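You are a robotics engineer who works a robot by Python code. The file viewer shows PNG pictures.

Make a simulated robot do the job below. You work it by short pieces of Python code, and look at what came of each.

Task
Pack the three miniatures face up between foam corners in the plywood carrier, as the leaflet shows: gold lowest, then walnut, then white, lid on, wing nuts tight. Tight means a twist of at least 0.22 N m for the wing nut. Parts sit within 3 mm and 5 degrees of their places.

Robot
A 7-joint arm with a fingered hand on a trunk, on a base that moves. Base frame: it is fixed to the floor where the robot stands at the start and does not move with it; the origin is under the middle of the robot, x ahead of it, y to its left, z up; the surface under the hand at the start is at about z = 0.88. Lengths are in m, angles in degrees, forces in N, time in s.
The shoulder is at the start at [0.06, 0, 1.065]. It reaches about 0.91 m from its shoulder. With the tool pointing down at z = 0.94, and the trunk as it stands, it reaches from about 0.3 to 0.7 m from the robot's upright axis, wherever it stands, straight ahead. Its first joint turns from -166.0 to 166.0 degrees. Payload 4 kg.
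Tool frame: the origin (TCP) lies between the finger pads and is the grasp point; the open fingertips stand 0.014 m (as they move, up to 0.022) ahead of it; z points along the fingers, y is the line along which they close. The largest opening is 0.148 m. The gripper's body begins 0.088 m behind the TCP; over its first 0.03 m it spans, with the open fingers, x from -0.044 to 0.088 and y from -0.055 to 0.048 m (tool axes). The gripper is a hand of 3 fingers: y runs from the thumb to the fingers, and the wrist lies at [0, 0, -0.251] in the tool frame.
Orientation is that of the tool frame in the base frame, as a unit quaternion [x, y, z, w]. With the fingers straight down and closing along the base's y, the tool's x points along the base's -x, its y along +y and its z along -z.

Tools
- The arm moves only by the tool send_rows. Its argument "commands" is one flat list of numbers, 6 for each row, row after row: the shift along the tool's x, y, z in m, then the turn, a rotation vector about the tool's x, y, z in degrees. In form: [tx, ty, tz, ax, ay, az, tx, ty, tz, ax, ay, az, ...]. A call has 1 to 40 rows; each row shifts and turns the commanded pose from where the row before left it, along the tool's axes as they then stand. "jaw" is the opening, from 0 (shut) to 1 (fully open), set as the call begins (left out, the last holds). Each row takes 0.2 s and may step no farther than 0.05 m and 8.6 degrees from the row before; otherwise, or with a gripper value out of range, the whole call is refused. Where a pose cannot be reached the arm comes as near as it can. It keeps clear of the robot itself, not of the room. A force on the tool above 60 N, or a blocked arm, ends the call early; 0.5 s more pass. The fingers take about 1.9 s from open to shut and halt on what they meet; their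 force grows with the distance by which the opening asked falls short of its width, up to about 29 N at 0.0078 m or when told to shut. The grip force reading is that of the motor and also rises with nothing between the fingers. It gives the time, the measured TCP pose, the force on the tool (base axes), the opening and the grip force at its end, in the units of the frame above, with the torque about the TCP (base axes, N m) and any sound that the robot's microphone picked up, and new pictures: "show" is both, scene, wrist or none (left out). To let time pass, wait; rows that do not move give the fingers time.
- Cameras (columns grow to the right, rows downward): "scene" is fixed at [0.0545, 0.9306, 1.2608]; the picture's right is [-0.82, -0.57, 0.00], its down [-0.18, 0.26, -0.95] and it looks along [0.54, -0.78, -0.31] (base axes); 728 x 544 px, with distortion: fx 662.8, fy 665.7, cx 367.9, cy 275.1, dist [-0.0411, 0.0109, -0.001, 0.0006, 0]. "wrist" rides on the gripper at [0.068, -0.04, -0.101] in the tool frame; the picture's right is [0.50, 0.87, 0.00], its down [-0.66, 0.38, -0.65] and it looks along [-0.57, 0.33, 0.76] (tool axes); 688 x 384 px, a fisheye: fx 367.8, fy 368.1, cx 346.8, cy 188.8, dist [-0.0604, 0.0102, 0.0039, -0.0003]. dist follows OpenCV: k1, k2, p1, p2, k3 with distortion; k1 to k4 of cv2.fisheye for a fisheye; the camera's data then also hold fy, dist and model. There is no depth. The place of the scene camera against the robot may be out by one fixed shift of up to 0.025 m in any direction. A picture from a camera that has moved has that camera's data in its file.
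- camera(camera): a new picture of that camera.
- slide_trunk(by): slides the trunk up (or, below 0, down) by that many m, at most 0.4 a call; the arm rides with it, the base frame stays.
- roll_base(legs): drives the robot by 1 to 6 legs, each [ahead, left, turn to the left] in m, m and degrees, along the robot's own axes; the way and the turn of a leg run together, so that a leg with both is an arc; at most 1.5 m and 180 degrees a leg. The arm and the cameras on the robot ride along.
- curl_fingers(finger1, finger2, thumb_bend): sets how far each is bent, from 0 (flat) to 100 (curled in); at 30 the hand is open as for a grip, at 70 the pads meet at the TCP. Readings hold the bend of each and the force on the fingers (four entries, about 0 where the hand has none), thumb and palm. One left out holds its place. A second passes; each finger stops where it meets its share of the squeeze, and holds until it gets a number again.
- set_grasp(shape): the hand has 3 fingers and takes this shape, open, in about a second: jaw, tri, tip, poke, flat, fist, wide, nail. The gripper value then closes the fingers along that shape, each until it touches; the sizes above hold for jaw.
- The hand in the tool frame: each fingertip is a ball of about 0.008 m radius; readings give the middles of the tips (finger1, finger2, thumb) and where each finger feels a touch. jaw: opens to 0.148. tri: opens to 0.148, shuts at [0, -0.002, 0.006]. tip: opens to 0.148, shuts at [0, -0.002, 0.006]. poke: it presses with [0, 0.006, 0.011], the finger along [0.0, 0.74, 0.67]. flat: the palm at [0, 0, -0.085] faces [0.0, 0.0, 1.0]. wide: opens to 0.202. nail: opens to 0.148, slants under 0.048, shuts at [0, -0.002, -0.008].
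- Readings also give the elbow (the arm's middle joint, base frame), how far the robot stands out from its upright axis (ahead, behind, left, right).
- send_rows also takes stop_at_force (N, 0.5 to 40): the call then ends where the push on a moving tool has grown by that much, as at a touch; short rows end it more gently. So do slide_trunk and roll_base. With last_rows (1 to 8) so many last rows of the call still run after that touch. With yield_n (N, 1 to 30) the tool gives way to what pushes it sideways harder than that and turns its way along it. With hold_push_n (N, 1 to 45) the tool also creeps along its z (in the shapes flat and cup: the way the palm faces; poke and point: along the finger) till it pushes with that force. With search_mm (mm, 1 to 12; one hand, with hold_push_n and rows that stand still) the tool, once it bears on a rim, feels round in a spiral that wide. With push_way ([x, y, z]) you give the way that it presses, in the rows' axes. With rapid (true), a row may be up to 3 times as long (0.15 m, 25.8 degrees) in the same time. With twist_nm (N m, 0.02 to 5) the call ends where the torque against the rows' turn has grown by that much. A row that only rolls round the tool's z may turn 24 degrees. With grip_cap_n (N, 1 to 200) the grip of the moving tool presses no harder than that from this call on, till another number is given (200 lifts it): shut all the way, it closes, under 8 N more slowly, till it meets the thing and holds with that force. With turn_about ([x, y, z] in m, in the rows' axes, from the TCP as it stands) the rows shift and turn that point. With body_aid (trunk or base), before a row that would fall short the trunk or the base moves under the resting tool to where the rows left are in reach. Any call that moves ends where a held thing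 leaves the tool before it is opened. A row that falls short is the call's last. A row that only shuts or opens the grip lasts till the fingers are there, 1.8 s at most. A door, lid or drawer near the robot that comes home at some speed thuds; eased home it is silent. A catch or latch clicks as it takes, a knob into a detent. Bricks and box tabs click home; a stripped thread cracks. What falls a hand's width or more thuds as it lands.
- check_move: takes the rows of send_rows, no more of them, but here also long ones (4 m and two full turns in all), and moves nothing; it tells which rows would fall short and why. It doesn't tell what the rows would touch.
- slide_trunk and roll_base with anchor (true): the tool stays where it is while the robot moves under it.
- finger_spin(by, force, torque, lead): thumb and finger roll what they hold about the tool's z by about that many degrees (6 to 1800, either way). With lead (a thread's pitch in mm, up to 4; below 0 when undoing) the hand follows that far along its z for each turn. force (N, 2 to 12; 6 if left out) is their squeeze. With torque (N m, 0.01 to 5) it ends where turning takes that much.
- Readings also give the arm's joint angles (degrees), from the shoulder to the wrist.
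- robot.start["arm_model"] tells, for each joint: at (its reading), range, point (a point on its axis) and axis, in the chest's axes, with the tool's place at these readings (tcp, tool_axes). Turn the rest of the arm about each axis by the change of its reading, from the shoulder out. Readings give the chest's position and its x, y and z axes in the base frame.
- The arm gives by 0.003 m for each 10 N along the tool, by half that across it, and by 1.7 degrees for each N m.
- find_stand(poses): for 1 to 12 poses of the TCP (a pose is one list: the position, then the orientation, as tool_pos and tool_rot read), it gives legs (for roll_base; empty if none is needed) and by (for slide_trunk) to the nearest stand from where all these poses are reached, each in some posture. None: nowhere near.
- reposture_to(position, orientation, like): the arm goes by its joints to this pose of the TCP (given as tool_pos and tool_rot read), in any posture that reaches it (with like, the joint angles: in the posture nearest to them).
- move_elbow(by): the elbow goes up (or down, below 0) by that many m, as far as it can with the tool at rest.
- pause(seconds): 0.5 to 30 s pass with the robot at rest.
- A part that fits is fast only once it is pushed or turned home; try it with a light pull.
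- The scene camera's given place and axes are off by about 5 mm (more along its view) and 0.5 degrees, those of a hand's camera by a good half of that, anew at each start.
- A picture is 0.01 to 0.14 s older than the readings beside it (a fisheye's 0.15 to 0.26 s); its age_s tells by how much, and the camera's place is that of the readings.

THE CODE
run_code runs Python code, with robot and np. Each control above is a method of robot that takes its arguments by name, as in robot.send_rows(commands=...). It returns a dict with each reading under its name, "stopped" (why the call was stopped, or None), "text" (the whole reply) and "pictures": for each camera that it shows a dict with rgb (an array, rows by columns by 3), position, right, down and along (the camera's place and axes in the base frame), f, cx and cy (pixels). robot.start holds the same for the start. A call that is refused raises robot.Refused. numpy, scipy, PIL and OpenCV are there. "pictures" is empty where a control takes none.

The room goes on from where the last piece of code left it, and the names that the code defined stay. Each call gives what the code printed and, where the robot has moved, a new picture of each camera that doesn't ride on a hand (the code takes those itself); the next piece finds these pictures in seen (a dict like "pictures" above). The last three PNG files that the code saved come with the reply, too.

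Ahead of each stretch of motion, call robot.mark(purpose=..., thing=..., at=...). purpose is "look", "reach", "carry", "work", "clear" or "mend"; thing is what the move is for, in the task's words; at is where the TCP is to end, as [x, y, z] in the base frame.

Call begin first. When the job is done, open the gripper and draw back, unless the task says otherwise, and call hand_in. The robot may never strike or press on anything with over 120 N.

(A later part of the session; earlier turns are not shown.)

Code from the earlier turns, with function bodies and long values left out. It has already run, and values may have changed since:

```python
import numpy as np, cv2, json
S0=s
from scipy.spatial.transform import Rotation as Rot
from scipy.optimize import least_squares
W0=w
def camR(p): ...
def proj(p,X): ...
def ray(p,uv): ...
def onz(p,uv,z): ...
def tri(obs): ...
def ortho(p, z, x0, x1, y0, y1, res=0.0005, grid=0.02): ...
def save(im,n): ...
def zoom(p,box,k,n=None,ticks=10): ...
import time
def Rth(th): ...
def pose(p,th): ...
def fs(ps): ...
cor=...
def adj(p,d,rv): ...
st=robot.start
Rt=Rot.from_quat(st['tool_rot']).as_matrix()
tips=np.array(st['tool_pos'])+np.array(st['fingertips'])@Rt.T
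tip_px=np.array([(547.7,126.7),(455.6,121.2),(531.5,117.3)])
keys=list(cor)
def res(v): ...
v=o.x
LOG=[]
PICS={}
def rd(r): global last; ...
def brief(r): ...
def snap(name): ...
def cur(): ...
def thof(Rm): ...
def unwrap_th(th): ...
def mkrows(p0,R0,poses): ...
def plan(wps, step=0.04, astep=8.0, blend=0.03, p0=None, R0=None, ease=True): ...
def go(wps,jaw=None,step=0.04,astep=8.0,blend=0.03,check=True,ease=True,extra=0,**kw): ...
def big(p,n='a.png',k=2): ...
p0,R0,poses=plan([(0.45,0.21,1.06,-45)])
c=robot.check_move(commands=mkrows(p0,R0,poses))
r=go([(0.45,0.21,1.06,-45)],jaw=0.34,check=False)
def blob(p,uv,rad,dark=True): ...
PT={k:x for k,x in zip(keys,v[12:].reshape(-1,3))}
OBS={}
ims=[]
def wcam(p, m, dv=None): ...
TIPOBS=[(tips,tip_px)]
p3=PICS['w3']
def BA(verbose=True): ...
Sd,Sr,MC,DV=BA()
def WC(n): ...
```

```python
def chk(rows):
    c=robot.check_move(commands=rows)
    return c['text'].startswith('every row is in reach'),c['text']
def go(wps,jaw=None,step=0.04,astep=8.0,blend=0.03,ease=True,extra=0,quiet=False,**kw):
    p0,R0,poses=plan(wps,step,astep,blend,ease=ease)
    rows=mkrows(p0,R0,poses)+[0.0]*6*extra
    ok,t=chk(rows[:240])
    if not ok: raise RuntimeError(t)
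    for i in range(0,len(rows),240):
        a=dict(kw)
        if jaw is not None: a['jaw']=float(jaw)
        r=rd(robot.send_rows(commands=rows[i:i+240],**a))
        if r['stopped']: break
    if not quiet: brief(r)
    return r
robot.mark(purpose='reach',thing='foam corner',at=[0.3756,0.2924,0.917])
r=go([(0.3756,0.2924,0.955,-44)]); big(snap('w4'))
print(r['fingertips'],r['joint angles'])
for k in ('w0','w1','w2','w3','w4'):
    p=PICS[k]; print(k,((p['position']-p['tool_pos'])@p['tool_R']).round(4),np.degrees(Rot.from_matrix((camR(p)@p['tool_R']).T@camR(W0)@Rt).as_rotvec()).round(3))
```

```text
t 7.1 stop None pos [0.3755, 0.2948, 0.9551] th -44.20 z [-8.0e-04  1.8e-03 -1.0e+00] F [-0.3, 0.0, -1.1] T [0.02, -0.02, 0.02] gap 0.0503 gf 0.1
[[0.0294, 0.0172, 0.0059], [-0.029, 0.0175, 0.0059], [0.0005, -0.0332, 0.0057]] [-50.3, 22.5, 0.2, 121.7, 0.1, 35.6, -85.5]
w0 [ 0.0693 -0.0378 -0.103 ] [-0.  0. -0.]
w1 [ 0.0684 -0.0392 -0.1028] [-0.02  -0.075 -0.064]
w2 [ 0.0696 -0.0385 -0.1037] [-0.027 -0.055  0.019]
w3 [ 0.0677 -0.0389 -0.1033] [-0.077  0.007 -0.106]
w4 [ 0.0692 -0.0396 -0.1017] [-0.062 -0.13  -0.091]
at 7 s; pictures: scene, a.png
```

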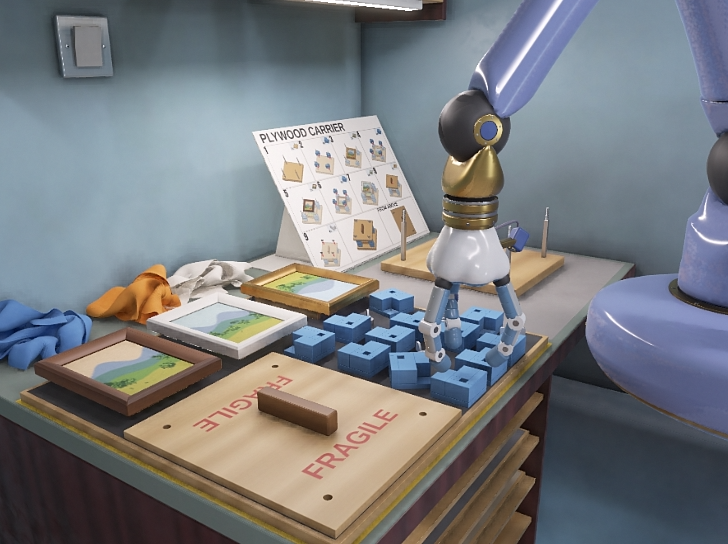

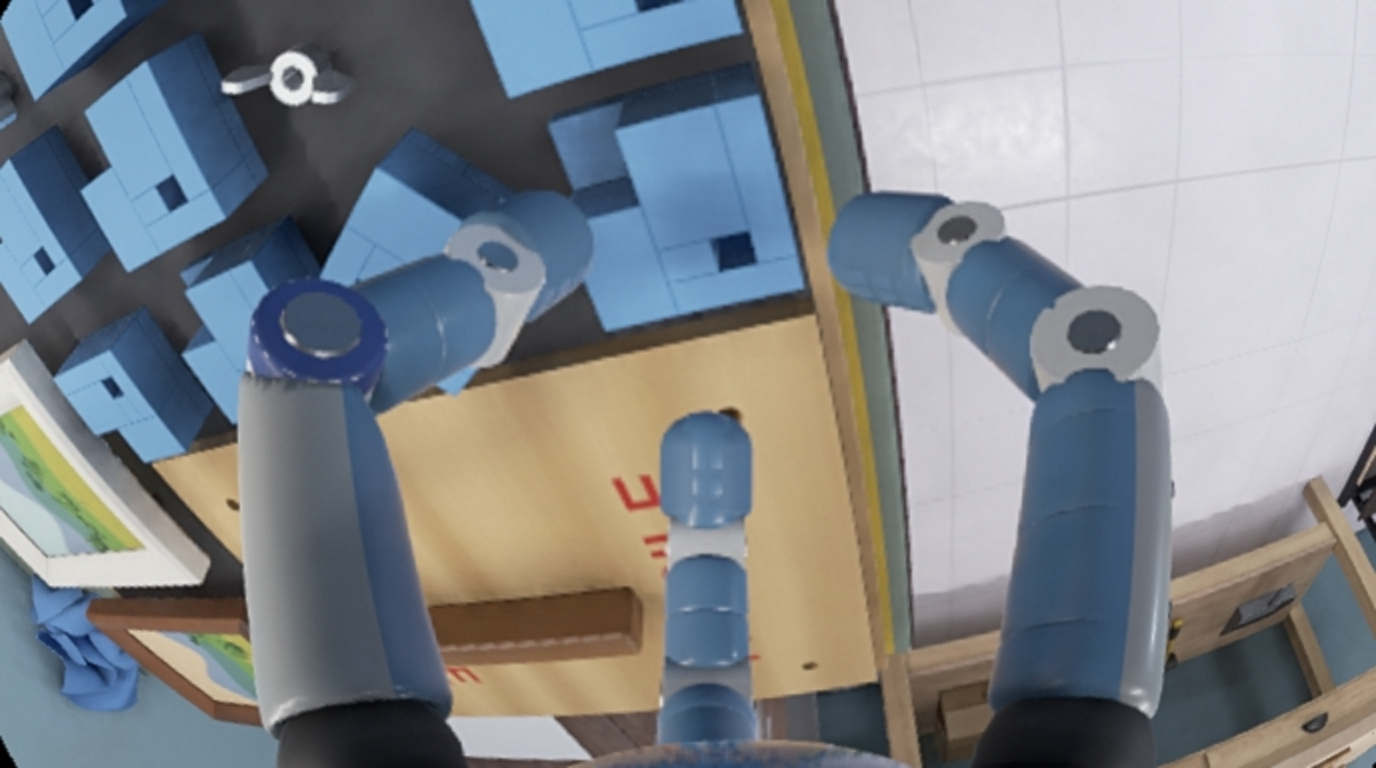

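```python
from scipy.ndimage import map_coordinates, gaussian_filter
MOUNT_T=np.mean([(PICS[k]['position']-PICS[k]['tool_pos'])@PICS[k]['tool_R'] for k in PICS],0)
MOUNT_R=Rot.from_matrix([camR(PICS[k])@PICS[k]['tool_R'] for k in PICS]).mean().as_matrix()
def toolcam(p):
    # the wrist camera in the tool frame
    q=dict(p); q['position']=MOUNT_T.copy(); q['right'],q['down'],q['along']=MOUNT_R; return wcam(q,MC)
def fmask(p,grow=0.002):
    c=toolcam(p); m=np.zeros(p['rgb'].shape[:2],np.uint8)
    for t in p['tips']:
        r=np.hypot(t[0],t[1]); e=np.array([t[0],t[1],0])/max(r,1e-6); z=np.array([0,0,1.])
        ch=[(0.034,-0.09,0.0095),(0.053+0.3*(r-0.033),-0.041,0.011),(r+0.0115-0.29*(r-0.033),t[2]-0.015,0.0095),(r,t[2],0.0085)]
        for a,b in zip(ch[:-1],ch[1:]):
            for s in np.linspace(0,1,14):
                rr,zz,rad=np.array(a)*(1-s)+np.array(b)*s; X=e*rr+z*zz; d=X-c['position']; D=np.linalg.norm(d); d/=D
                u=np.cross(d,[0,0,1.]); u/=np.linalg.norm(u); w_=np.cross(d,u); an=np.linspace(0,2*np.pi,20)[:,None]
                cv2.fillConvexPoly(m,proj(c,X+(rad+grow)*(np.cos(an)*u+np.sin(an)*w_)).round().astype(np.int32),1)
    return m
def edgepts(c,segs,w=4,ds=2.5,mask=None,thr=6,trim=2.5):
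    # returns list of (seg index, t, uv found)
    img=c['rgb'].astype(np.float32); H,Wd=img.shape[:2]; out=[]
    offs=np.arange(-w-1.5,w+1.51,0.25)
    for i,(A,B) in enumerate(segs):
        a,b=proj(c,np.array([A,B])); L=np.linalg.norm(b-a)
        if L<2*trim+1: continue
        ts=np.linspace(trim/L,1-trim/L,max(2,int((L-2*trim)/ds)+1)); X=A+(B-A)*ts[:,None]
        u=proj(c,X); tg=proj(c,X+(B-A)*1e-3)-u; tg/=np.linalg.norm(tg,axis=1,keepdims=True); n=np.c_[-tg[:,1],tg[:,0]]
        Pp=u[:,None,None,:]+offs[None,:,None,None]*n[:,None,None,:]+np.array([-1,0,1.])[None,None,:,None]*tg[:,None,None,:]
        pr=np.stack([map_coordinates(img[...,ch],[Pp[...,1],Pp[...,0]],order=1,mode='nearest').mean(2) for ch in range(3)],-1)
        g=np.linalg.norm(gaussian_filter(pr,(0,2.0,0),order=(0,1,0),mode='nearest'),axis=2)*4/1.732
        for j in range(len(ts)):
            x,y=u[j]
            if not(3<x<Wd-4 and 3<y<H-4): continue
            if mask is not None and mask[int(round(y)),int(round(x))]: continue
            gg=g[j]; pk=[k for k in range(5,len(offs)-5) if gg[k]>=gg[k-1] and gg[k]>gg[k+1] and gg[k]>thr]
            if not pk: continue
            k=max(pk,key=lambda k:gg[k]*np.exp(-0.5*(offs[k]/(0.8*w))**2)); dlt=0.5*(gg[k-1]-gg[k+1])/(gg[k-1]-2*gg[k]+gg[k+1])
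            out.append((i,ts[j],u[j]+n[j]*(offs[k]+0.25*dlt),n[j]))
    if not out: return None
    return np.array([o[0] for o in out]),np.array([o[1] for o in out]),np.array([o[2] for o in out]),np.array([o[3] for o in out])
def eres(c,segs,E):
    if E is None: return np.zeros(0)
    segs=np.asarray(segs); X=segs[E[0],0]+(segs[E[0],1]-segs[E[0],0])*E[1][:,None]
    return ((proj(c,X)-E[2])*E[3]).sum(1)
FD=dict(side=0.050,wall=0.031,hc=0.014,hw=0.0085,h=0.028,shelf=0.007)
def foam_local(D=None):
    D=D or FD; s,wl,hc,h=D['side'],D['wall'],D['hc'],D['hw']/2
    L=np.array([(0,0),(s,0),(s,wl),(wl,wl),(wl,s),(0,s)])-hc; Q=np.array([(-h,-h),(h,-h),(h,h),(-h,h)])
    sg=[(L[i],L[(i+1)%6]) for i in range(6)]+[(Q[i],Q[(i+1)%4]) for i in range(4)]
    sg=np.array(sg); c=np.sqrt(0.5); sg=sg@np.array([[c,-c],[c,c]])   # +x = toward the notch
    return np.concatenate([sg,np.zeros(sg.shape[:2]+(1,))],-1)
def foam_segs(x,y,z,th,D=None):
    return foam_local(D)@Rot.from_euler('z',th,degrees=True).as_matrix().T+np.array([x,y,z])
def draw(c,segs,im,k=2,col=(255,0,0),off=(0,0)):
    for A,B in segs:
        u=proj(c,A+(B-A)*np.linspace(0,1,8)[:,None]); cv2.polylines(im,[(((u-off+0.5)*k-0.5)*16).round().astype(np.int32)],False,col,1,cv2.LINE_AA,4)
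    return im
FO={k:[PT[k][0],PT[k][1],t] for k,t in zip('ABCDEFGHIJKL',[118,137,-44,-44,-44,-44,-44,-41,46,-44,171,-44])}
ZF=PT['A'][2]
im=cv2.resize(PICS['w4']['rgb'],None,fx=2,fy=2,interpolation=cv2.INTER_CUBIC)
for k,f in FO.items(): draw(WC('w4'),foam_segs(f[0],f[1],ZF,f[2]),im)
m=cv2.resize(fmask(PICS['w4']),None,fx=2,fy=2); cs,_=cv2.findContours(m,cv2.RETR_LIST,cv2.CHAIN_APPROX_NONE); cv2.drawContours(im,cs,-1,(0,255,0),1)
c=toolcam(PICS['w4'])
for t in PICS['w4']['tips']:
    d=t-c['position']; d/=np.linalg.norm(d); u=np.cross(d,[0,0,1.]); u/=np.linalg.norm(u); w_=np.cross(d,u); an=np.linspace(0,2*np.pi,40)[:,None]; C=t+0.008*(np.cos(an)*u+np.sin(an)*w_)
    draw(c,list(zip(C[:-1],C[1:])),im,col=(255,255,0))
save(im,'a.png')
```

```text
at 7 s; pictures: a.png
```

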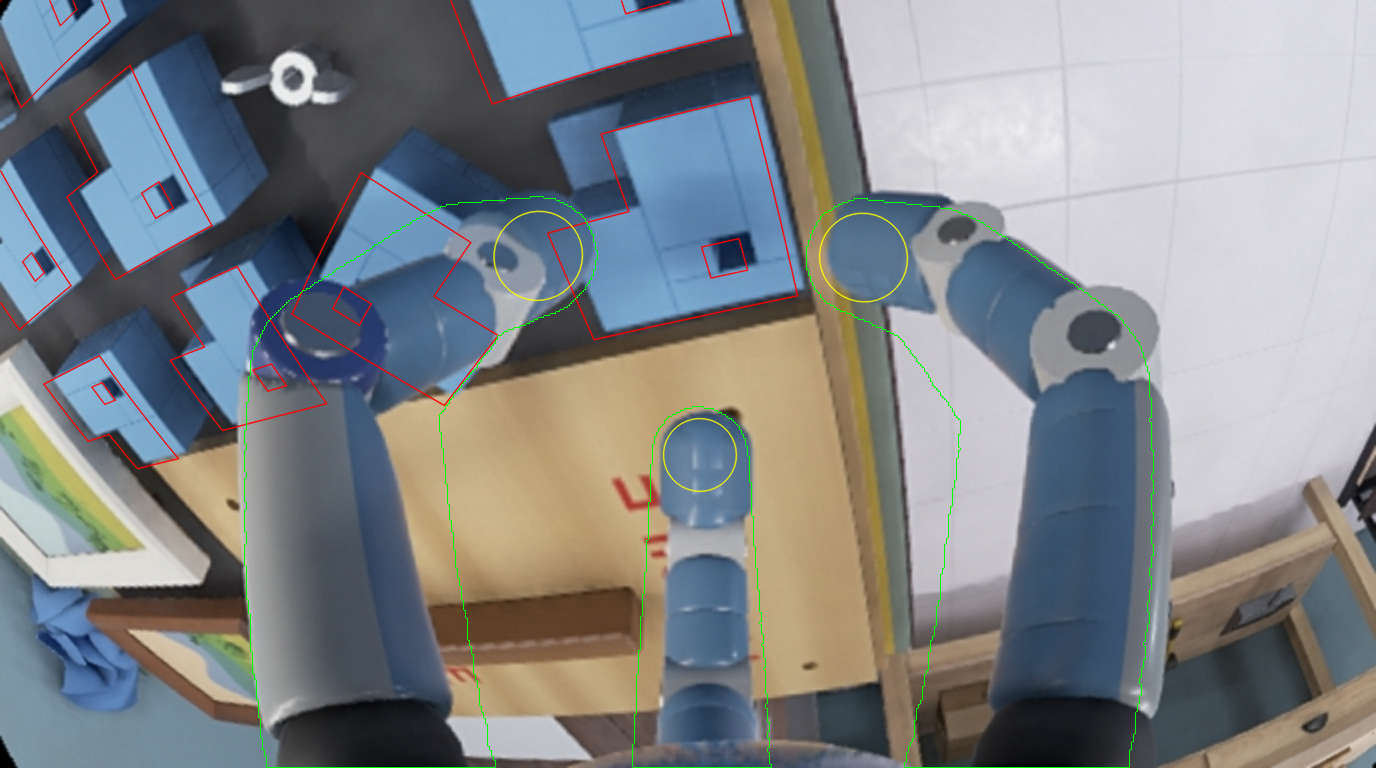

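```python
for k,(u,rad) in {'J':((367,125),20),'F':((84.5,96),14),'H':((21,130),10),'I':((56,193),9)}.items():
    b=blob(PICS['w4'],u,rad); print(k,b); OBS['w4',k]=b
zoom(PICS['w4'],(230,80,510,300),5,'a.png')
zoom(PICS['w0'],(100,30,400,384),3,'b.png')
Sd,Sr,MC,DV=BA(); S=adj(S0,Sd,Sr)
```

```text
J [366.56304004 124.91882002]
F [85.45655388 96.26182654]
H [ 21.79098551 130.12257971]
I [ 55.8160265 193.3693241]
cost 36.08758695605754 211
S [0.0096 0.0009 0.0149] [ 0.29 -0.09 -0.03] M [-2.47 -0.3  -6.47] [-0.19  0.04  0.33] sd [1.25 1.13 0.89] [0.1  0.13 0.15]
w0 [ 0.36 -0.17  0.26] [ 0.001 -0.069 -0.008]
w1 [-0.35  0.31  0.09] [ 0.035  0.014 -0.012]
w2 [ 0.02 -0.1  -0.21] [-0.034 -0.012  0.014]
w3 [-0.44 -0.03 -2.83] [-0.04   0.038  0.033]
w4 [ 0.56 -0.05  0.56] [-0.003 -0.009 -0.017]
A [0.6052 0.0883 0.917 ] [1.1 1.5 1. ]
B [0.4556 0.0866 0.917 ] [0.9 1.2 1. ]
C [0.3732 0.1706 0.917 ] [1.  1.1 1. ]
D [0.4413 0.1719 0.917 ] [1.  1.2 1. ]
E [0.5094 0.1732 0.917 ] [1.1 1.3 1. ]
F [0.5079 0.2373 0.917 ] [1.2 1.3 1. ]
FLt [ 0.7108 -0.1166  0.9982] [1.6 2.  1.2]
FRt [ 0.7104 -0.2914  0.9985] [1.8 2.4 1.2]
G [0.5065 0.3013 0.917 ] [1.4 1.3 1. ]
H [0.5836 0.2331 0.917 ] [1.3 1.4 1. ]
I [0.5922 0.2877 0.917 ] [1.5 1.5 1. ]
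J [0.3702 0.2984 0.917 ] [1.2 1.1 1. ]
K [0.4646 0.2868 0.917 ] [1.3 1.2 1. ]
L [0.3717 0.2345 0.917 ] [1.1 1.1 1. ]
NLt [ 0.4967 -0.1161  0.9982] [0.9 1.5 1.1]
bFL [ 0.7425 -0.0858  0.8967] [1.5 2.  1.3]
l1 [0.3855 0.3659 0.9   ] [1.4 1.2 1.1]
l2 [0.6017 0.3701 0.9   ] [1.7 1.6 1.1]
l3 [0.3811 0.5421 0.9   ] [1.9 1.5 1.1]
l4 [0.5982 0.5463 0.9   ] [2.1 2.  1.1]
at 7 s; pictures: a.png, b.png
```

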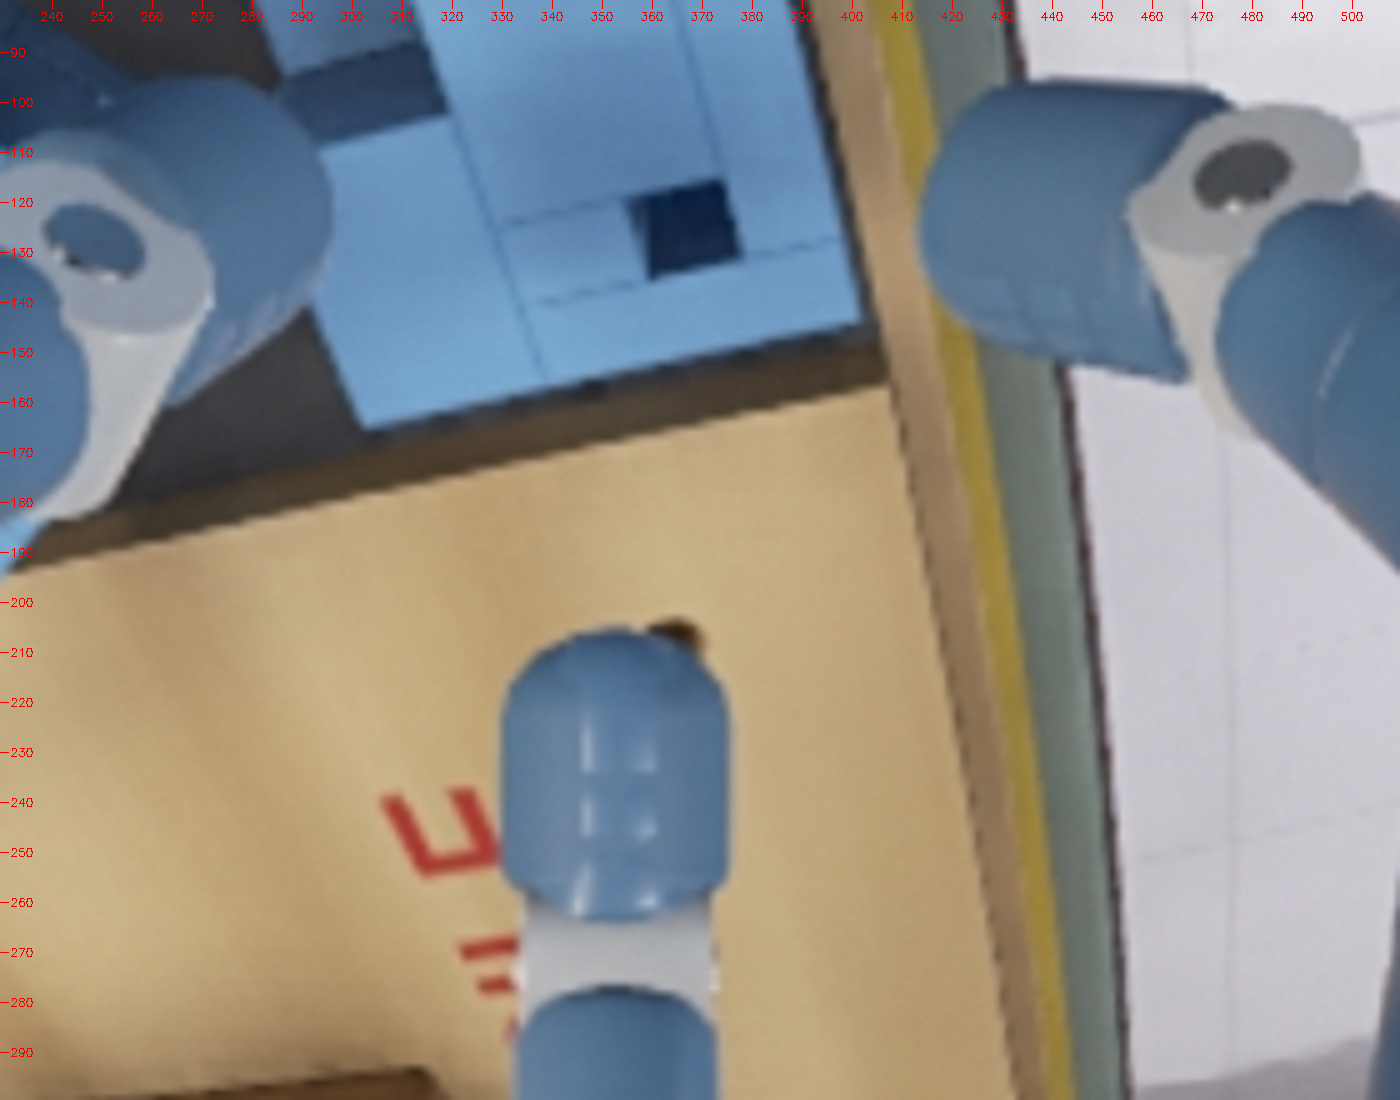

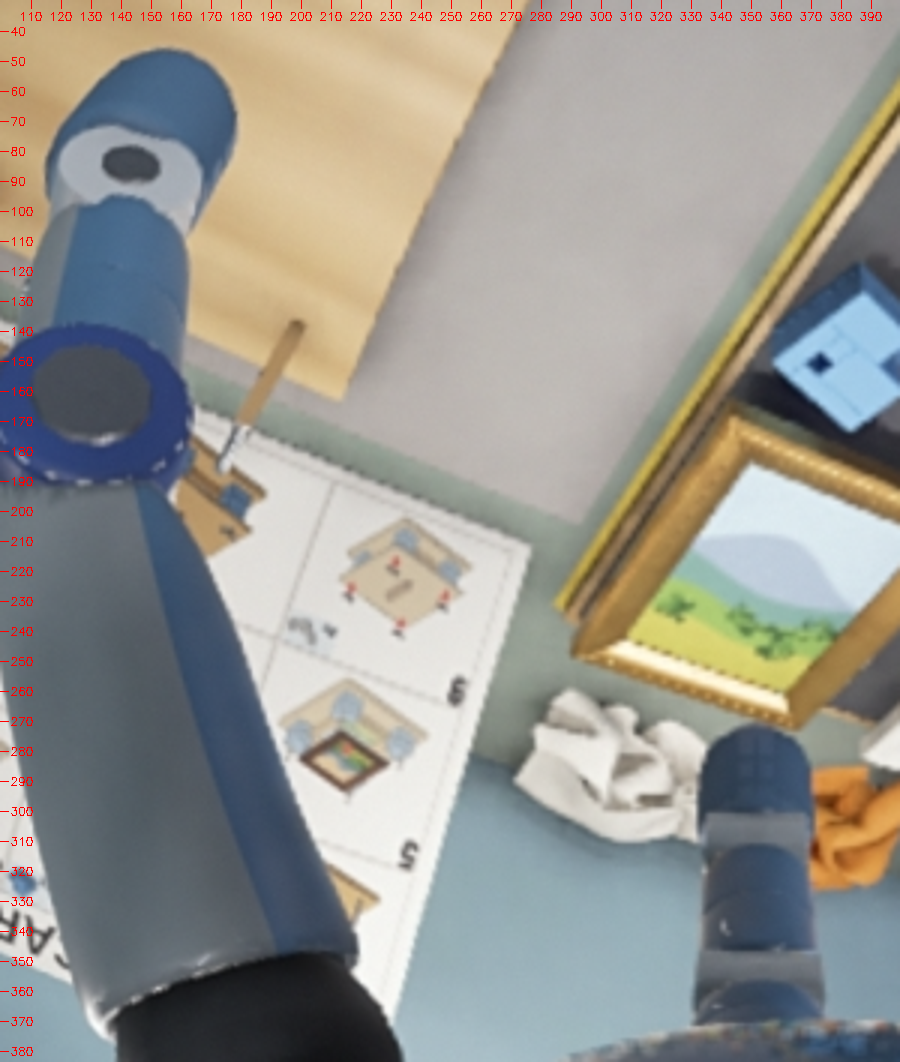

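```python
p=snap('w4b'); q=PICS['w4']
print(p['age_s'],q['age_s'],p['position'],q['position'],p['along'],q['along'])
for k,(u,rad) in {'J':((367,125),20),'F':((84.5,96),14),'H':((21,130),10),'I':((56,193),9)}.items():
    print(k,blob(p,u,rad)-OBS['w4',k])
print(np.abs(p['rgb'].astype(float)-q['rgb']).mean())
time.sleep(0.5)
p=snap('w4c'); print(p['age_s'],p['position'],blob(p,(367,125),20)-OBS['w4','J'],np.abs(p['rgb'].astype(float)-PICS['w4b']['rgb']).mean())
r=robot.camera(camera='wrist'); print(r['text'],r['taken'])
am=robot.start['arm_model']
def FK(r):
    q=np.radians(np.array(r['joint angles'])-np.array(am['at'])); T=np.eye(4)
    for i in range(7):
        a=np.array(am['axis'][i]); a/=np.linalg.norm(a); Rm=Rot.from_rotvec(a*q[i]).as_matrix(); A=np.eye(4); A[:3,:3]=Rm; A[:3,3]=np.array(am['point'][i])-Rm@np.array(am['point'][i]); T=T@A
    C=np.array(r['chest axes']).T
    return np.array(r['chest position'])+C@(T@np.r_[am['tcp'],1])[:3], C@T[:3,:3]@np.array(am['tool_axes']).T
for r_,n in zip([st]+LOG,['w0','w1','w2','w3','w4']):
    p=PICS[n]; Rm=MOUNT_R.T@camR(p); Rm=Rm.T
    print(n,np.array(r_['tool_pos']),FK(r_)[0].round(4),(p['position']-Rm@MOUNT_T).round(4),r_['chest position'])
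```

```text
0.218 0.218 [0.3557 0.2174 1.0567] [0.3557 0.2174 1.0567] [ 0.1604  0.6359 -0.7549] [ 0.1604  0.6359 -0.7549]
J [0.00865555 0.00742425]
F [0.0060728  0.00145749]
H [-0.00864893 -0.00117266]
I [-0.00416624  0.00172619]
3.9745248405200257
0.218 [0.3557 0.2174 1.0567] [-2.59323724e-05  7.36617801e-03] 2.5816893269541343
taken 
w0 [ 0.4675 -0.0262  1.1846] [ 0.4674 -0.0269  1.1859] [ 0.467  -0.0253  1.1846] [0.0003, -0.0009, 1.0656]
w1 [ 0.5395 -0.0259  1.185 ] [ 0.5406 -0.0263  1.1844] [ 0.54   -0.0263  1.1849] [0.0735, -0.0003, 1.0643]
w2 [ 0.5401 -0.0253  1.2699] [ 0.5385 -0.0252  1.2683] [ 0.5394 -0.0251  1.2707] [0.0714, -0.0001, 1.1482]
w3 [0.4485 0.2087 1.0603] [0.4475 0.2083 1.0582] [0.4492 0.2094 1.0606] [0.0712, -0.0001, 1.1482]
w4 [0.3755 0.2948 0.9551] [0.3747 0.2961 0.9552] [0.3758 0.2941 0.954 ] [0.072, 0.001, 1.1496]
at 7 s; pictures: none, as the robot has not moved
```

```python
def tip_outline(c,t,a,b,n=48):
    e=np.array([t[0],t[1],0]); e/=np.linalg.norm(e); l=np.cross([0,0,1.],e)
    A=np.c_[e*a,l*b,np.array([0,0,a])]; Ai=np.linalg.inv(A); o=Ai@(c['position']-t); D=np.linalg.norm(o); d=o/D
    u=np.cross(d,[0,0,1.]); u/=np.linalg.norm(u); w_=np.cross(d,u); an=np.linspace(0,2*np.pi,n+1)[:,None]
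    return t+(d/D+np.sqrt(1-1/D**2)*(np.cos(an)*u+np.sin(an)*w_))@A.T
def nomtips(r,z): return np.array([[r*0.866,r*0.5,z],[-r*0.866,r*0.5,z],[0,-r,z]])
TP={'w0':nomtips(0.082,0.0058),'w1':nomtips(0.082,0.0058),'w4':nomtips(0.0334,0.0058),'w3':nomtips(0.0334,0.0058)}
def tc(p,m):
    q=dict(p); q['position']=MOUNT_T.copy(); q['right'],q['down'],q['along']=MOUNT_R; return wcam(q,m)
def tipsegs(c,n,a,b):
    sg=[]
    for i,t in enumerate(TP[n]):
        C=tip_outline(c,t,a,b,24); e=np.array([t[0],t[1],0]); e/=np.linalg.norm(e)
        ang=np.radians(40 if n in('w3','w4') else -10); dr=-e*np.sin(ang)+np.array([0,0,1.])*np.cos(ang)
        sg.append([(C[j],C[j+1],((C[j]+C[j+1])/2-t)@dr) for j in range(24)])
    return sg
x=np.r_[-0.0025,0,-0.003,np.radians([-0.15,0,0.3]),0.0085,0.0093]
for it,w_ in enumerate((6,4,3,2)):
    Es={}
    for n in TP:
        c=tc(PICS[n],x[:6]); sg=sum(tipsegs(c,n,x[6],x[7]),[]); keep=[j for j,s in enumerate(sg) if s[2]>-0.001]
        Es[n]=(keep,edgepts(c,np.array([sg[j][:2] for j in keep]),w=w_,trim=1.2,ds=3))
    def f(x):
        r=[]
        for n in TP:
            c=tc(PICS[n],x[:6]); sg=sum(tipsegs(c,n,x[6],x[7]),[]); r.append(eres(c,np.array([sg[j][:2] for j in Es[n][0]]),Es[n][1]))
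        return np.concatenate(r+[x[:3]/0.004,(x[3:6]-np.radians([-0.15,0,0.3]))/np.radians(0.05)])
    o=least_squares(f,x,loss='soft_l1',f_scale=0.5,x_scale=0.001); x=o.x; print((x[:3]*1e3).round(2),np.degrees(x[3:6]).round(2),(x[6:]*1e3).round(2),np.median(np.abs(o.fun)))
ims=[]
for n in ('w0','w4'):
    c=tc(PICS[n],x[:6]); im=cv2.resize(c['rgb'],None,fx=2,fy=2,interpolation=cv2.INTER_CUBIC); draw(c,[s[:2] for s in sum(tipsegs(c,n,x[6],x[7]),[])],im); ims.append(im[:650])
save(np.vstack(ims),'a.png'); MTIP=x.copy(); print(tc(W0,x[:6])['position'])
```

```text
[-3.41 -0.81 -1.82] [-0.17 -0.    0.29] [8.93 9.5 ] 0.8495598711526084
[-3.43 -0.96 -1.74] [-0.17  0.    0.26] [8.98 9.66] 0.7860730369440934
[-3.41 -1.   -1.71] [-0.16  0.    0.27] [8.95 9.67] 0.7095832956258982
[-3.39 -1.02 -1.79] [-0.15  0.    0.28] [8.88 9.67] 0.6373250718296894
[ 0.06882625 -0.04267438 -0.10358904]
at 7 s; pictures: a.png
```

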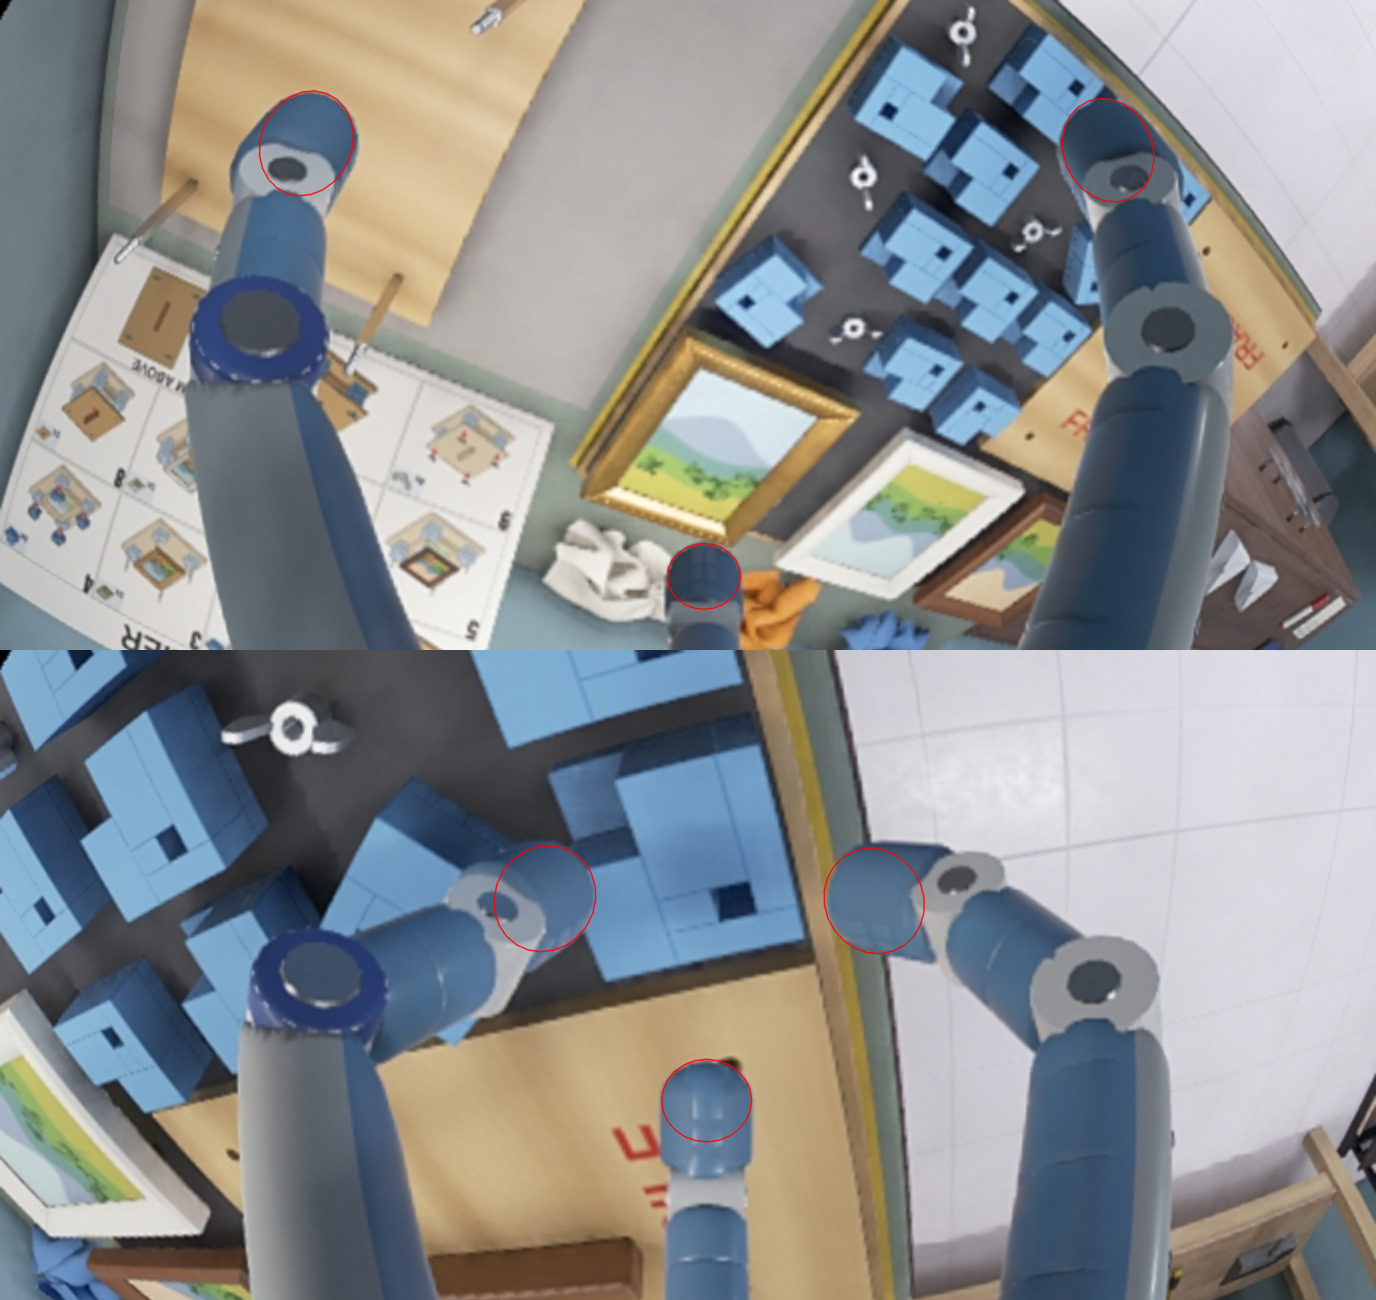

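```python
MPRI=np.r_[-0.0033,-0.0009,-0.0022,np.radians([-0.16,0,0.28])]
def BA(verbose=True):
    views=sorted({n for n,k in OBS if n!='S'}); ks=sorted({k for n,k in OBS}); nv=len(views)
    grp=[[i for i,k in enumerate(ks) if k in list('ABCDEFGHIJKL')],[i for i,k in enumerate(ks) if k in('l1','l2','l3','l4')],[i for i,k in enumerate(ks) if k in('FLt','FRt','NLt','NRt')]]
    byv={n:([ks.index(k) for (m,k) in OBS if m==n],np.array([OBS[m,k] for (m,k) in OBS if m==n])) for n in views+['S']}
    def f(v):
        X=v[12+6*nv:].reshape(-1,3); S=adj(S0,v[:3],v[3:6]); r=[]
        r.append((proj(S,X[byv['S'][0]])-byv['S'][1]).ravel()/0.3)
        for i,n in enumerate(views):
            dv=v[12+6*i:18+6*i]; r.append((proj(wcam(PICS[n],v[6:12],dv),X[byv[n][0]])-byv[n][1]).ravel()/0.25); r+= [dv[:3]/0.0008,dv[3:]/0.0012]
        for T,u in TIPOBS: r.append((proj(S,T)-u).ravel()/1.2)
        r+=[v[:3]/0.02,v[3:6]/np.radians(0.4),(v[6:9]-MPRI[:3])/0.0007,v[9:12]/np.radians(0.25)]
        for g,s in zip(grp,(0.0001,0.0001,0.0005)): r.append((X[g,2]-X[g,2].mean())/s)
        return np.concatenate(r)
    o=least_squares(f,np.r_[Sd,Sr,MPRI,np.zeros(6*nv),np.array([PT[k] for k in ks]).ravel()],x_scale=0.001)
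    v=o.x; sd=np.sqrt(np.diag(np.linalg.inv(o.jac.T@o.jac)))
    if verbose:
        print('cost',o.cost,len(o.fun)); print('S',v[:3].round(4),np.degrees(v[3:6]).round(2),'M',(v[6:9]*1e3).round(2),np.degrees(v[9:12]).round(2),'sd',(sd[6:9]*1e3).round(2),np.degrees(sd[9:12]).round(2))
        for i,n in enumerate(views): print(n,(v[12+6*i:15+6*i]*1e3).round(2),np.degrees(v[15+6*i:18+6*i]).round(3))
        for i,k in enumerate(ks): print(k,v[12+6*nv+3*i:][:3].round(4),(sd[12+6*nv+3*i:][:3]*1e3).round(1))
    for i,k in enumerate(ks): PT[k]=v[12+6*nv+3*i:][:3].copy()
    return v[:3].copy(),v[3:6].copy(),v[6:12].copy(),{n:v[12+6*i:18+6*i].copy() for i,n in enumerate(views)}
Sd,Sr,MC,DV=BA(); S=adj(S0,Sd,Sr)
def fmask(p,grow=0.002):
    c=toolcam(p); m=np.zeros(p['rgb'].shape[:2],np.uint8)
    for t in p['tips']:
        r=np.hypot(t[0],t[1]); e=np.array([t[0],t[1],0])/max(r,1e-6); z=np.array([0,0,1.])
        ch=[(0.038,-0.09,0.008),(0.055+0.25*(r-0.033),-0.041,0.0105),(r+0.012-0.29*(r-0.033),t[2]-0.013,0.0105),(r,t[2],0.0095)]
        for a,b in zip(ch[:-1],ch[1:]):
            for s in np.linspace(0,1,14):
                rr,zz,rad=np.array(a)*(1-s)+np.array(b)*s; X=e*rr+z*zz; d=X-c['position']; d/=np.linalg.norm(d)
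                u=np.cross(d,[0,0,1.]); u/=np.linalg.norm(u); w_=np.cross(d,u); an=np.linspace(0,2*np.pi,20)[:,None]
                cv2.fillConvexPoly(m,proj(c,X+(rad+grow)*(np.cos(an)*u+np.sin(an)*w_)).round().astype(np.int32),1)
    return m
ZF=PT['A'][2]; FO={k:[PT[k][0],PT[k][1],FO[k][2]] for k in FO}
views=['w0','w1','w2','w3','w4']; CM={n:WC(n) for n in views}; MK={n:fmask(PICS[n]) for n in views}; CM['S']=S; MK['S']=None
fk=list(FO); x=np.r_[np.array([FO[k] for k in fk]).ravel(),0.050,0.031,0.014,0.0085]
def DD(x): return dict(side=x[-4],wall=x[-3],hc=x[-2],hw=x[-1])
def allsegs(x): return np.concatenate([foam_segs(x[3*i],x[3*i+1],ZF,x[3*i+2],DD(x)) for i in range(12)])
for w_ in (3,2,2):
    Es={n:edgepts(CM[n],allsegs(x),w=w_,mask=MK[n]) for n in CM}
    o=least_squares(lambda x:np.concatenate([eres(CM[n],sg,Es[n]) for sg in [allsegs(x)] for n in CM]),x,loss='soft_l1',f_scale=0.3,x_scale=np.r_[[0.001,0.001,1]*12,[0.001]*4]); x=o.x
    print(len(o.fun),np.median(np.abs(o.fun)),x[-4:])
for i,k in enumerate(fk): FO[k]=list(x[3*i:3*i+3]); print(k,np.round(FO[k],4))
FD.update(DD(x))
im=cv2.resize(PICS['w4']['rgb'],None,fx=2,fy=2,interpolation=cv2.INTER_CUBIC); draw(CM['w4'],allsegs(x),im); save(im,'a.png')
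```

```text
cost 34.175112569752486 211
S [0.0114 0.0007 0.0138] [ 0.25 -0.05 -0.08] M [-3.17 -1.08 -4.07] [-0.16 -0.    0.29] sd [0.61 0.6  0.53] [0.09 0.11 0.12]
w0 [ 0.24 -0.06  1.  ] [ 0.005 -0.062  0.011]
w1 [-0.85  0.68  0.46] [ 0.046  0.012 -0.026]
w2 [-0.23  0.05 -0.21] [-0.009 -0.005  0.028]
w3 [-0.34 -0.7  -1.51] [-0.065  0.034  0.036]
w4 [ 0.8  -0.85  1.96] [-0.018 -0.035 -0.032]
A [0.6056 0.0885 0.9165] [0.8 1.  0.8]
B [0.4563 0.0867 0.9165] [0.6 0.8 0.8]
C [0.3741 0.1705 0.9165] [0.7 0.8 0.8]
D [0.4421 0.1719 0.9165] [0.7 0.8 0.8]
E [0.5101 0.1732 0.9165] [0.7 0.9 0.8]
F [0.5086 0.2372 0.9164] [0.8 1.  0.8]
FLt [ 0.7106 -0.1159  0.9978] [1.3 1.3 0.9]
FRt [ 0.7096 -0.2897  0.9983] [1.6 1.8 1. ]
G [0.5071 0.3011 0.9165] [0.9 1.1 0.8]
H [0.584  0.233  0.9164] [0.8 1.1 0.8]
I [0.5926 0.2876 0.9165] [0.9 1.2 0.8]
J [0.3713 0.2982 0.9165] [0.8 0.9 0.8]
K [0.4653 0.2867 0.9165] [0.8 1.  0.8]
L [0.3726 0.2345 0.9165] [0.7 0.8 0.8]
NLt [ 0.4972 -0.1155  0.9979] [0.8 0.9 0.9]
bFL [ 0.7423 -0.0851  0.8965] [1.3 1.4 1.1]
l1 [0.3864 0.3657 0.8995] [1.  1.1 0.8]
l2 [0.6022 0.3699 0.8995] [1.1 1.3 0.9]
l3 [0.382  0.5419 0.8995] [1.4 1.5 0.9]
l4 [0.5986 0.5457 0.8995] [1.5 1.9 0.9]
2784 0.13183416875370832 [0.0502957  0.03127913 0.0141161  0.00883848]
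2828 0.1312472259182334 [0.05029461 0.03127829 0.01412364 0.00884931]
2830 0.13069616256519126 [0.05029462 0.03127849 0.01412426 0.00884833]
A [6.058000e-01 8.840000e-02 1.192259e+02]
B [4.565000e-01 8.670000e-02 1.384625e+02]
C [  0.3741   0.1706 -44.2372]
D [  0.442    0.1718 -43.8585]
E [  0.51     0.1733 -43.8977]
F [  0.5086   0.2373 -43.9422]
G [  0.5074   0.3013 -43.9099]
H [  0.584    0.2331 -40.593 ]
I [ 0.5929  0.2876 45.9358]
J [  0.3714   0.2985 -43.9342]
K [  0.4653   0.2868 171.2807]
L [  0.3725   0.2345 -43.9016]
at 7 s; pictures: a.png
```

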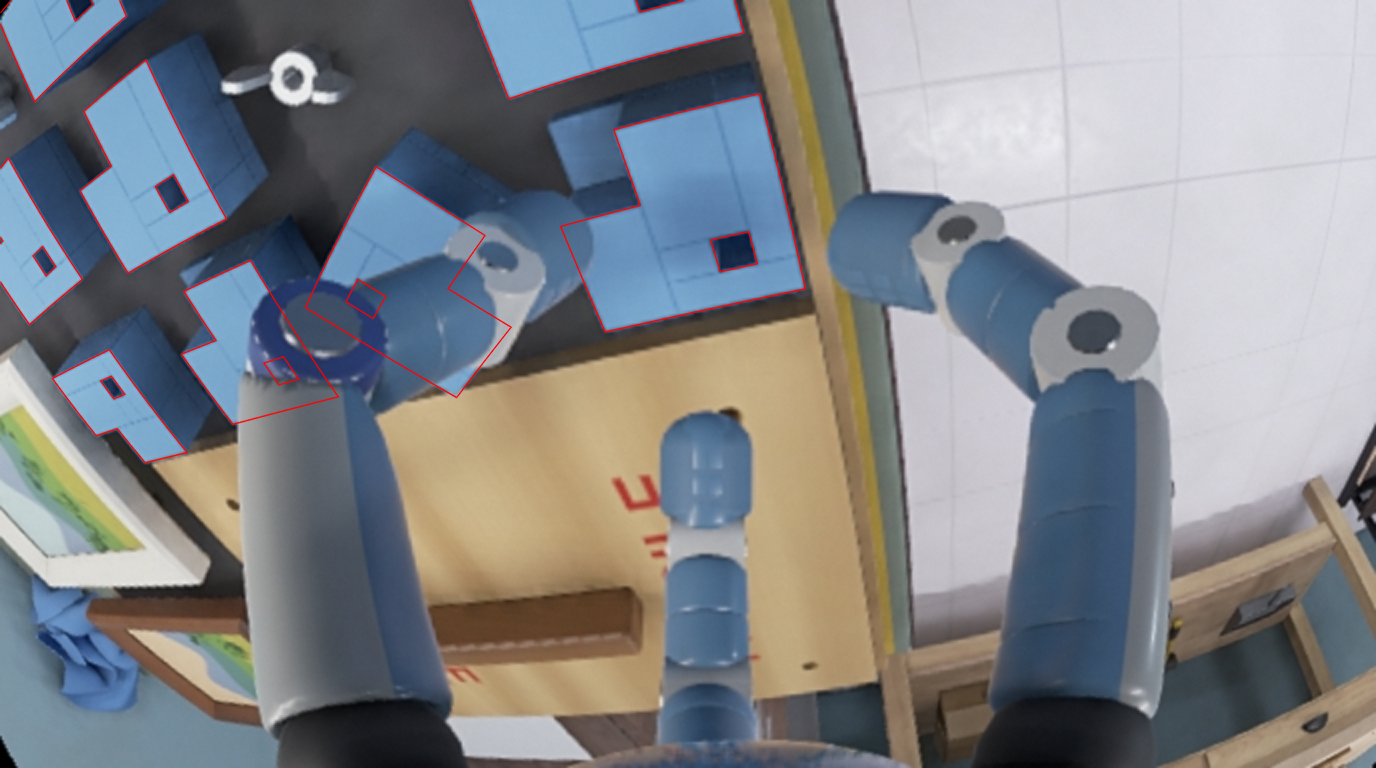

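```python
def zon(c,uv,xy):
    v=ray(c,uv)[0]; o=c['position']; t=((np.array(xy)-o[:2])@v[:2])/(v[:2]@v[:2]); X=o+v*t; return X[2],np.linalg.norm(X[:2]-xy)
sg=foam_segs(*FO['J'][:2],ZF,FO['J'][2]); c4=CM['w4']
inner=np.array(FO['J'][:2])+(FD['side']-FD['hc'])*np.sqrt(2)*np.array([np.cos(np.radians(FO['J'][2])),np.sin(np.radians(FO['J'][2]))])
print('shelf',zon(c4,(274,61),inner),'bottom',[zon(c4,(375.5,32.5),sg[i,0,:2]) for i in (1,5)])
CUR=None; CMD=[np.array([0.3767,0.2937,0.9545]),Rth(-44)]
def rd(r):
    global last,CUR; last=r; CUR=None; LOG.append({k:v for k,v in r.items() if k not in('pictures','text')}); return r
def snap(name):
    global CUR
    p=robot.camera(camera='wrist')['pictures']['wrist']; p['tool_pos']=np.array(last['tool_pos']); p['tool_R']=Rot.from_quat(last['tool_rot']).as_matrix(); p['tips']=np.array(last['fingertips']); PICS[name]=p
    Rm=camR(p).T@MOUNT_R; p['R']=Rm; p['p']=p['position']-Rm@MOUNT_T; CUR=(p['p'],Rm); return p
def cur():
    return CUR if CUR is not None else (np.array(last['tool_pos']),Rot.from_quat(last['tool_rot']).as_matrix())
def fitfoam(c,x0,mask,sig=(0.01,0.01,0.003,10,0.01,0.01),ws=(7,4,2,2),verbose=True):
    # x: hole x,y,z, notch azimuth, two tilts (deg)
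    x0=np.r_[x0,0,0][:6].astype(float); x=x0.copy(); Lc=foam_local()
    def sgs(x): return Lc@(Rot.from_rotvec(np.radians([x[4],x[5],0]))*Rot.from_euler('z',x[3],degrees=True)).as_matrix().T+x[:3]
    for w_ in ws:
        E=edgepts(c,sgs(x),w=w_,mask=mask,thr=4)
        o=least_squares(lambda x:np.r_[eres(c,sgs(x),E),0.5*(x-x0)/np.array(sig)],x,loss='soft_l1',f_scale=0.3,x_scale=[.001,.001,.001,1,1,1]); x=o.x
    if verbose: print('foam',x[:3].round(4),x[3:].round(2),'n',len(E[0]),'med %.2f'%np.median(np.abs(o.fun[:-6])))
    return x,sgs(x)
def uv2(th): return np.array([np.cos(np.radians(th)),np.sin(np.radians(th)),0])
p=snap('w4'); c=wcam(p,MC)
x,sg=fitfoam(c,[*FO['J'][:2],ZF-0.002,FO['J'][2]],fmask(p))
tgt=x[:3]+0.0073*uv2(x[3])+[0,0,-0.0037]; print(cur()[0],tgt)
r=go([(*tgt,x[3])],step=0.012,stop_at_force=4)
snap('w5')
robot.mark(purpose='reach',thing='foam corner',at=list(map(float,tgt)))
r=rd(robot.send_rows(commands=[0]*6,jaw=0.25)); print(r['text'])
big(snap('w6'))
```

```text
shelf (np.float64(0.8967188316955553), np.float64(0.0004919054596502864)) bottom [(np.float64(0.8951960086082454), np.float64(0.00012091425634709652)), (np.float64(0.7266405664399003), np.float64(0.049944107359541516))]
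foam [0.3705 0.2997 0.9139] [-43.88   0.    -0.  ] n 155 med 0.11
[0.37583335 0.29411563 0.95403614] [0.37573986 0.29466148 0.91023188]
t 9.6 stop stopped in row 5: the force on the tool changed by as much as was asked; the commanded pose now lies on the row's line, as far along as the tool got pos [0.3767, 0.2947, 0.9139] th -43.69 z [ 0.0034 -0.0029 -1.    ] F [-0.3, -0.5, 1.1] T [-0.07, -0.04, 0.0] gap 0.0508 gf 0.0
time_s: 10.9
tool_pos: [0.3769, 0.2947, 0.9138]
tool_rot: [-0.393, 0.919, -0.001, 0.001]
ft_force: [-0.2, 0.3, -0.1]
mean force: [0.13, -0.38, 0.93]
wrist_torque: [-0.02, 0.02, -0.04]
finger_gap: 0.0404
gripper_force: 13.1
shape: jaw
bend: [61.0, 62.0, 59.0]
finger forces: [9.8, 9.5, 0.0, 0.0, 10.1, 0.0]
fingertips: [[0.0214, 0.0132, 0.0056], [-0.0217, 0.0125, 0.0049], [0.0004, -0.0257, 0.0054]]
touch: [[0.0179, 0.0098, 0.005], [-0.0167, 0.0075, 0.0055], [-0.0007, -0.0218, 0.0049]]
joint angles: [-50.0, 28.6, 0.5, 122.0, -0.7, 29.4, -85.1]
elbow: [0.257, 0.1475, 1.427]
joints allow a turn about the tool's z of: [310.0, -140.0]
trunk travel left (down, up): [-0.585, 0.005]
robot x, y, heading: [0.0712, -0.0019, 0.2]
stands out: [0.361, 0.324, 0.362, 0.261]
chest position: [0.072, 0.0011, 1.1495]
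chest axes: [[1.0, 0.0, 0.0], [0.0, 1.0, -0.0002], [0.0, 0.0002, 1.0]]
at 11 s; pictures: scene, a.png
```

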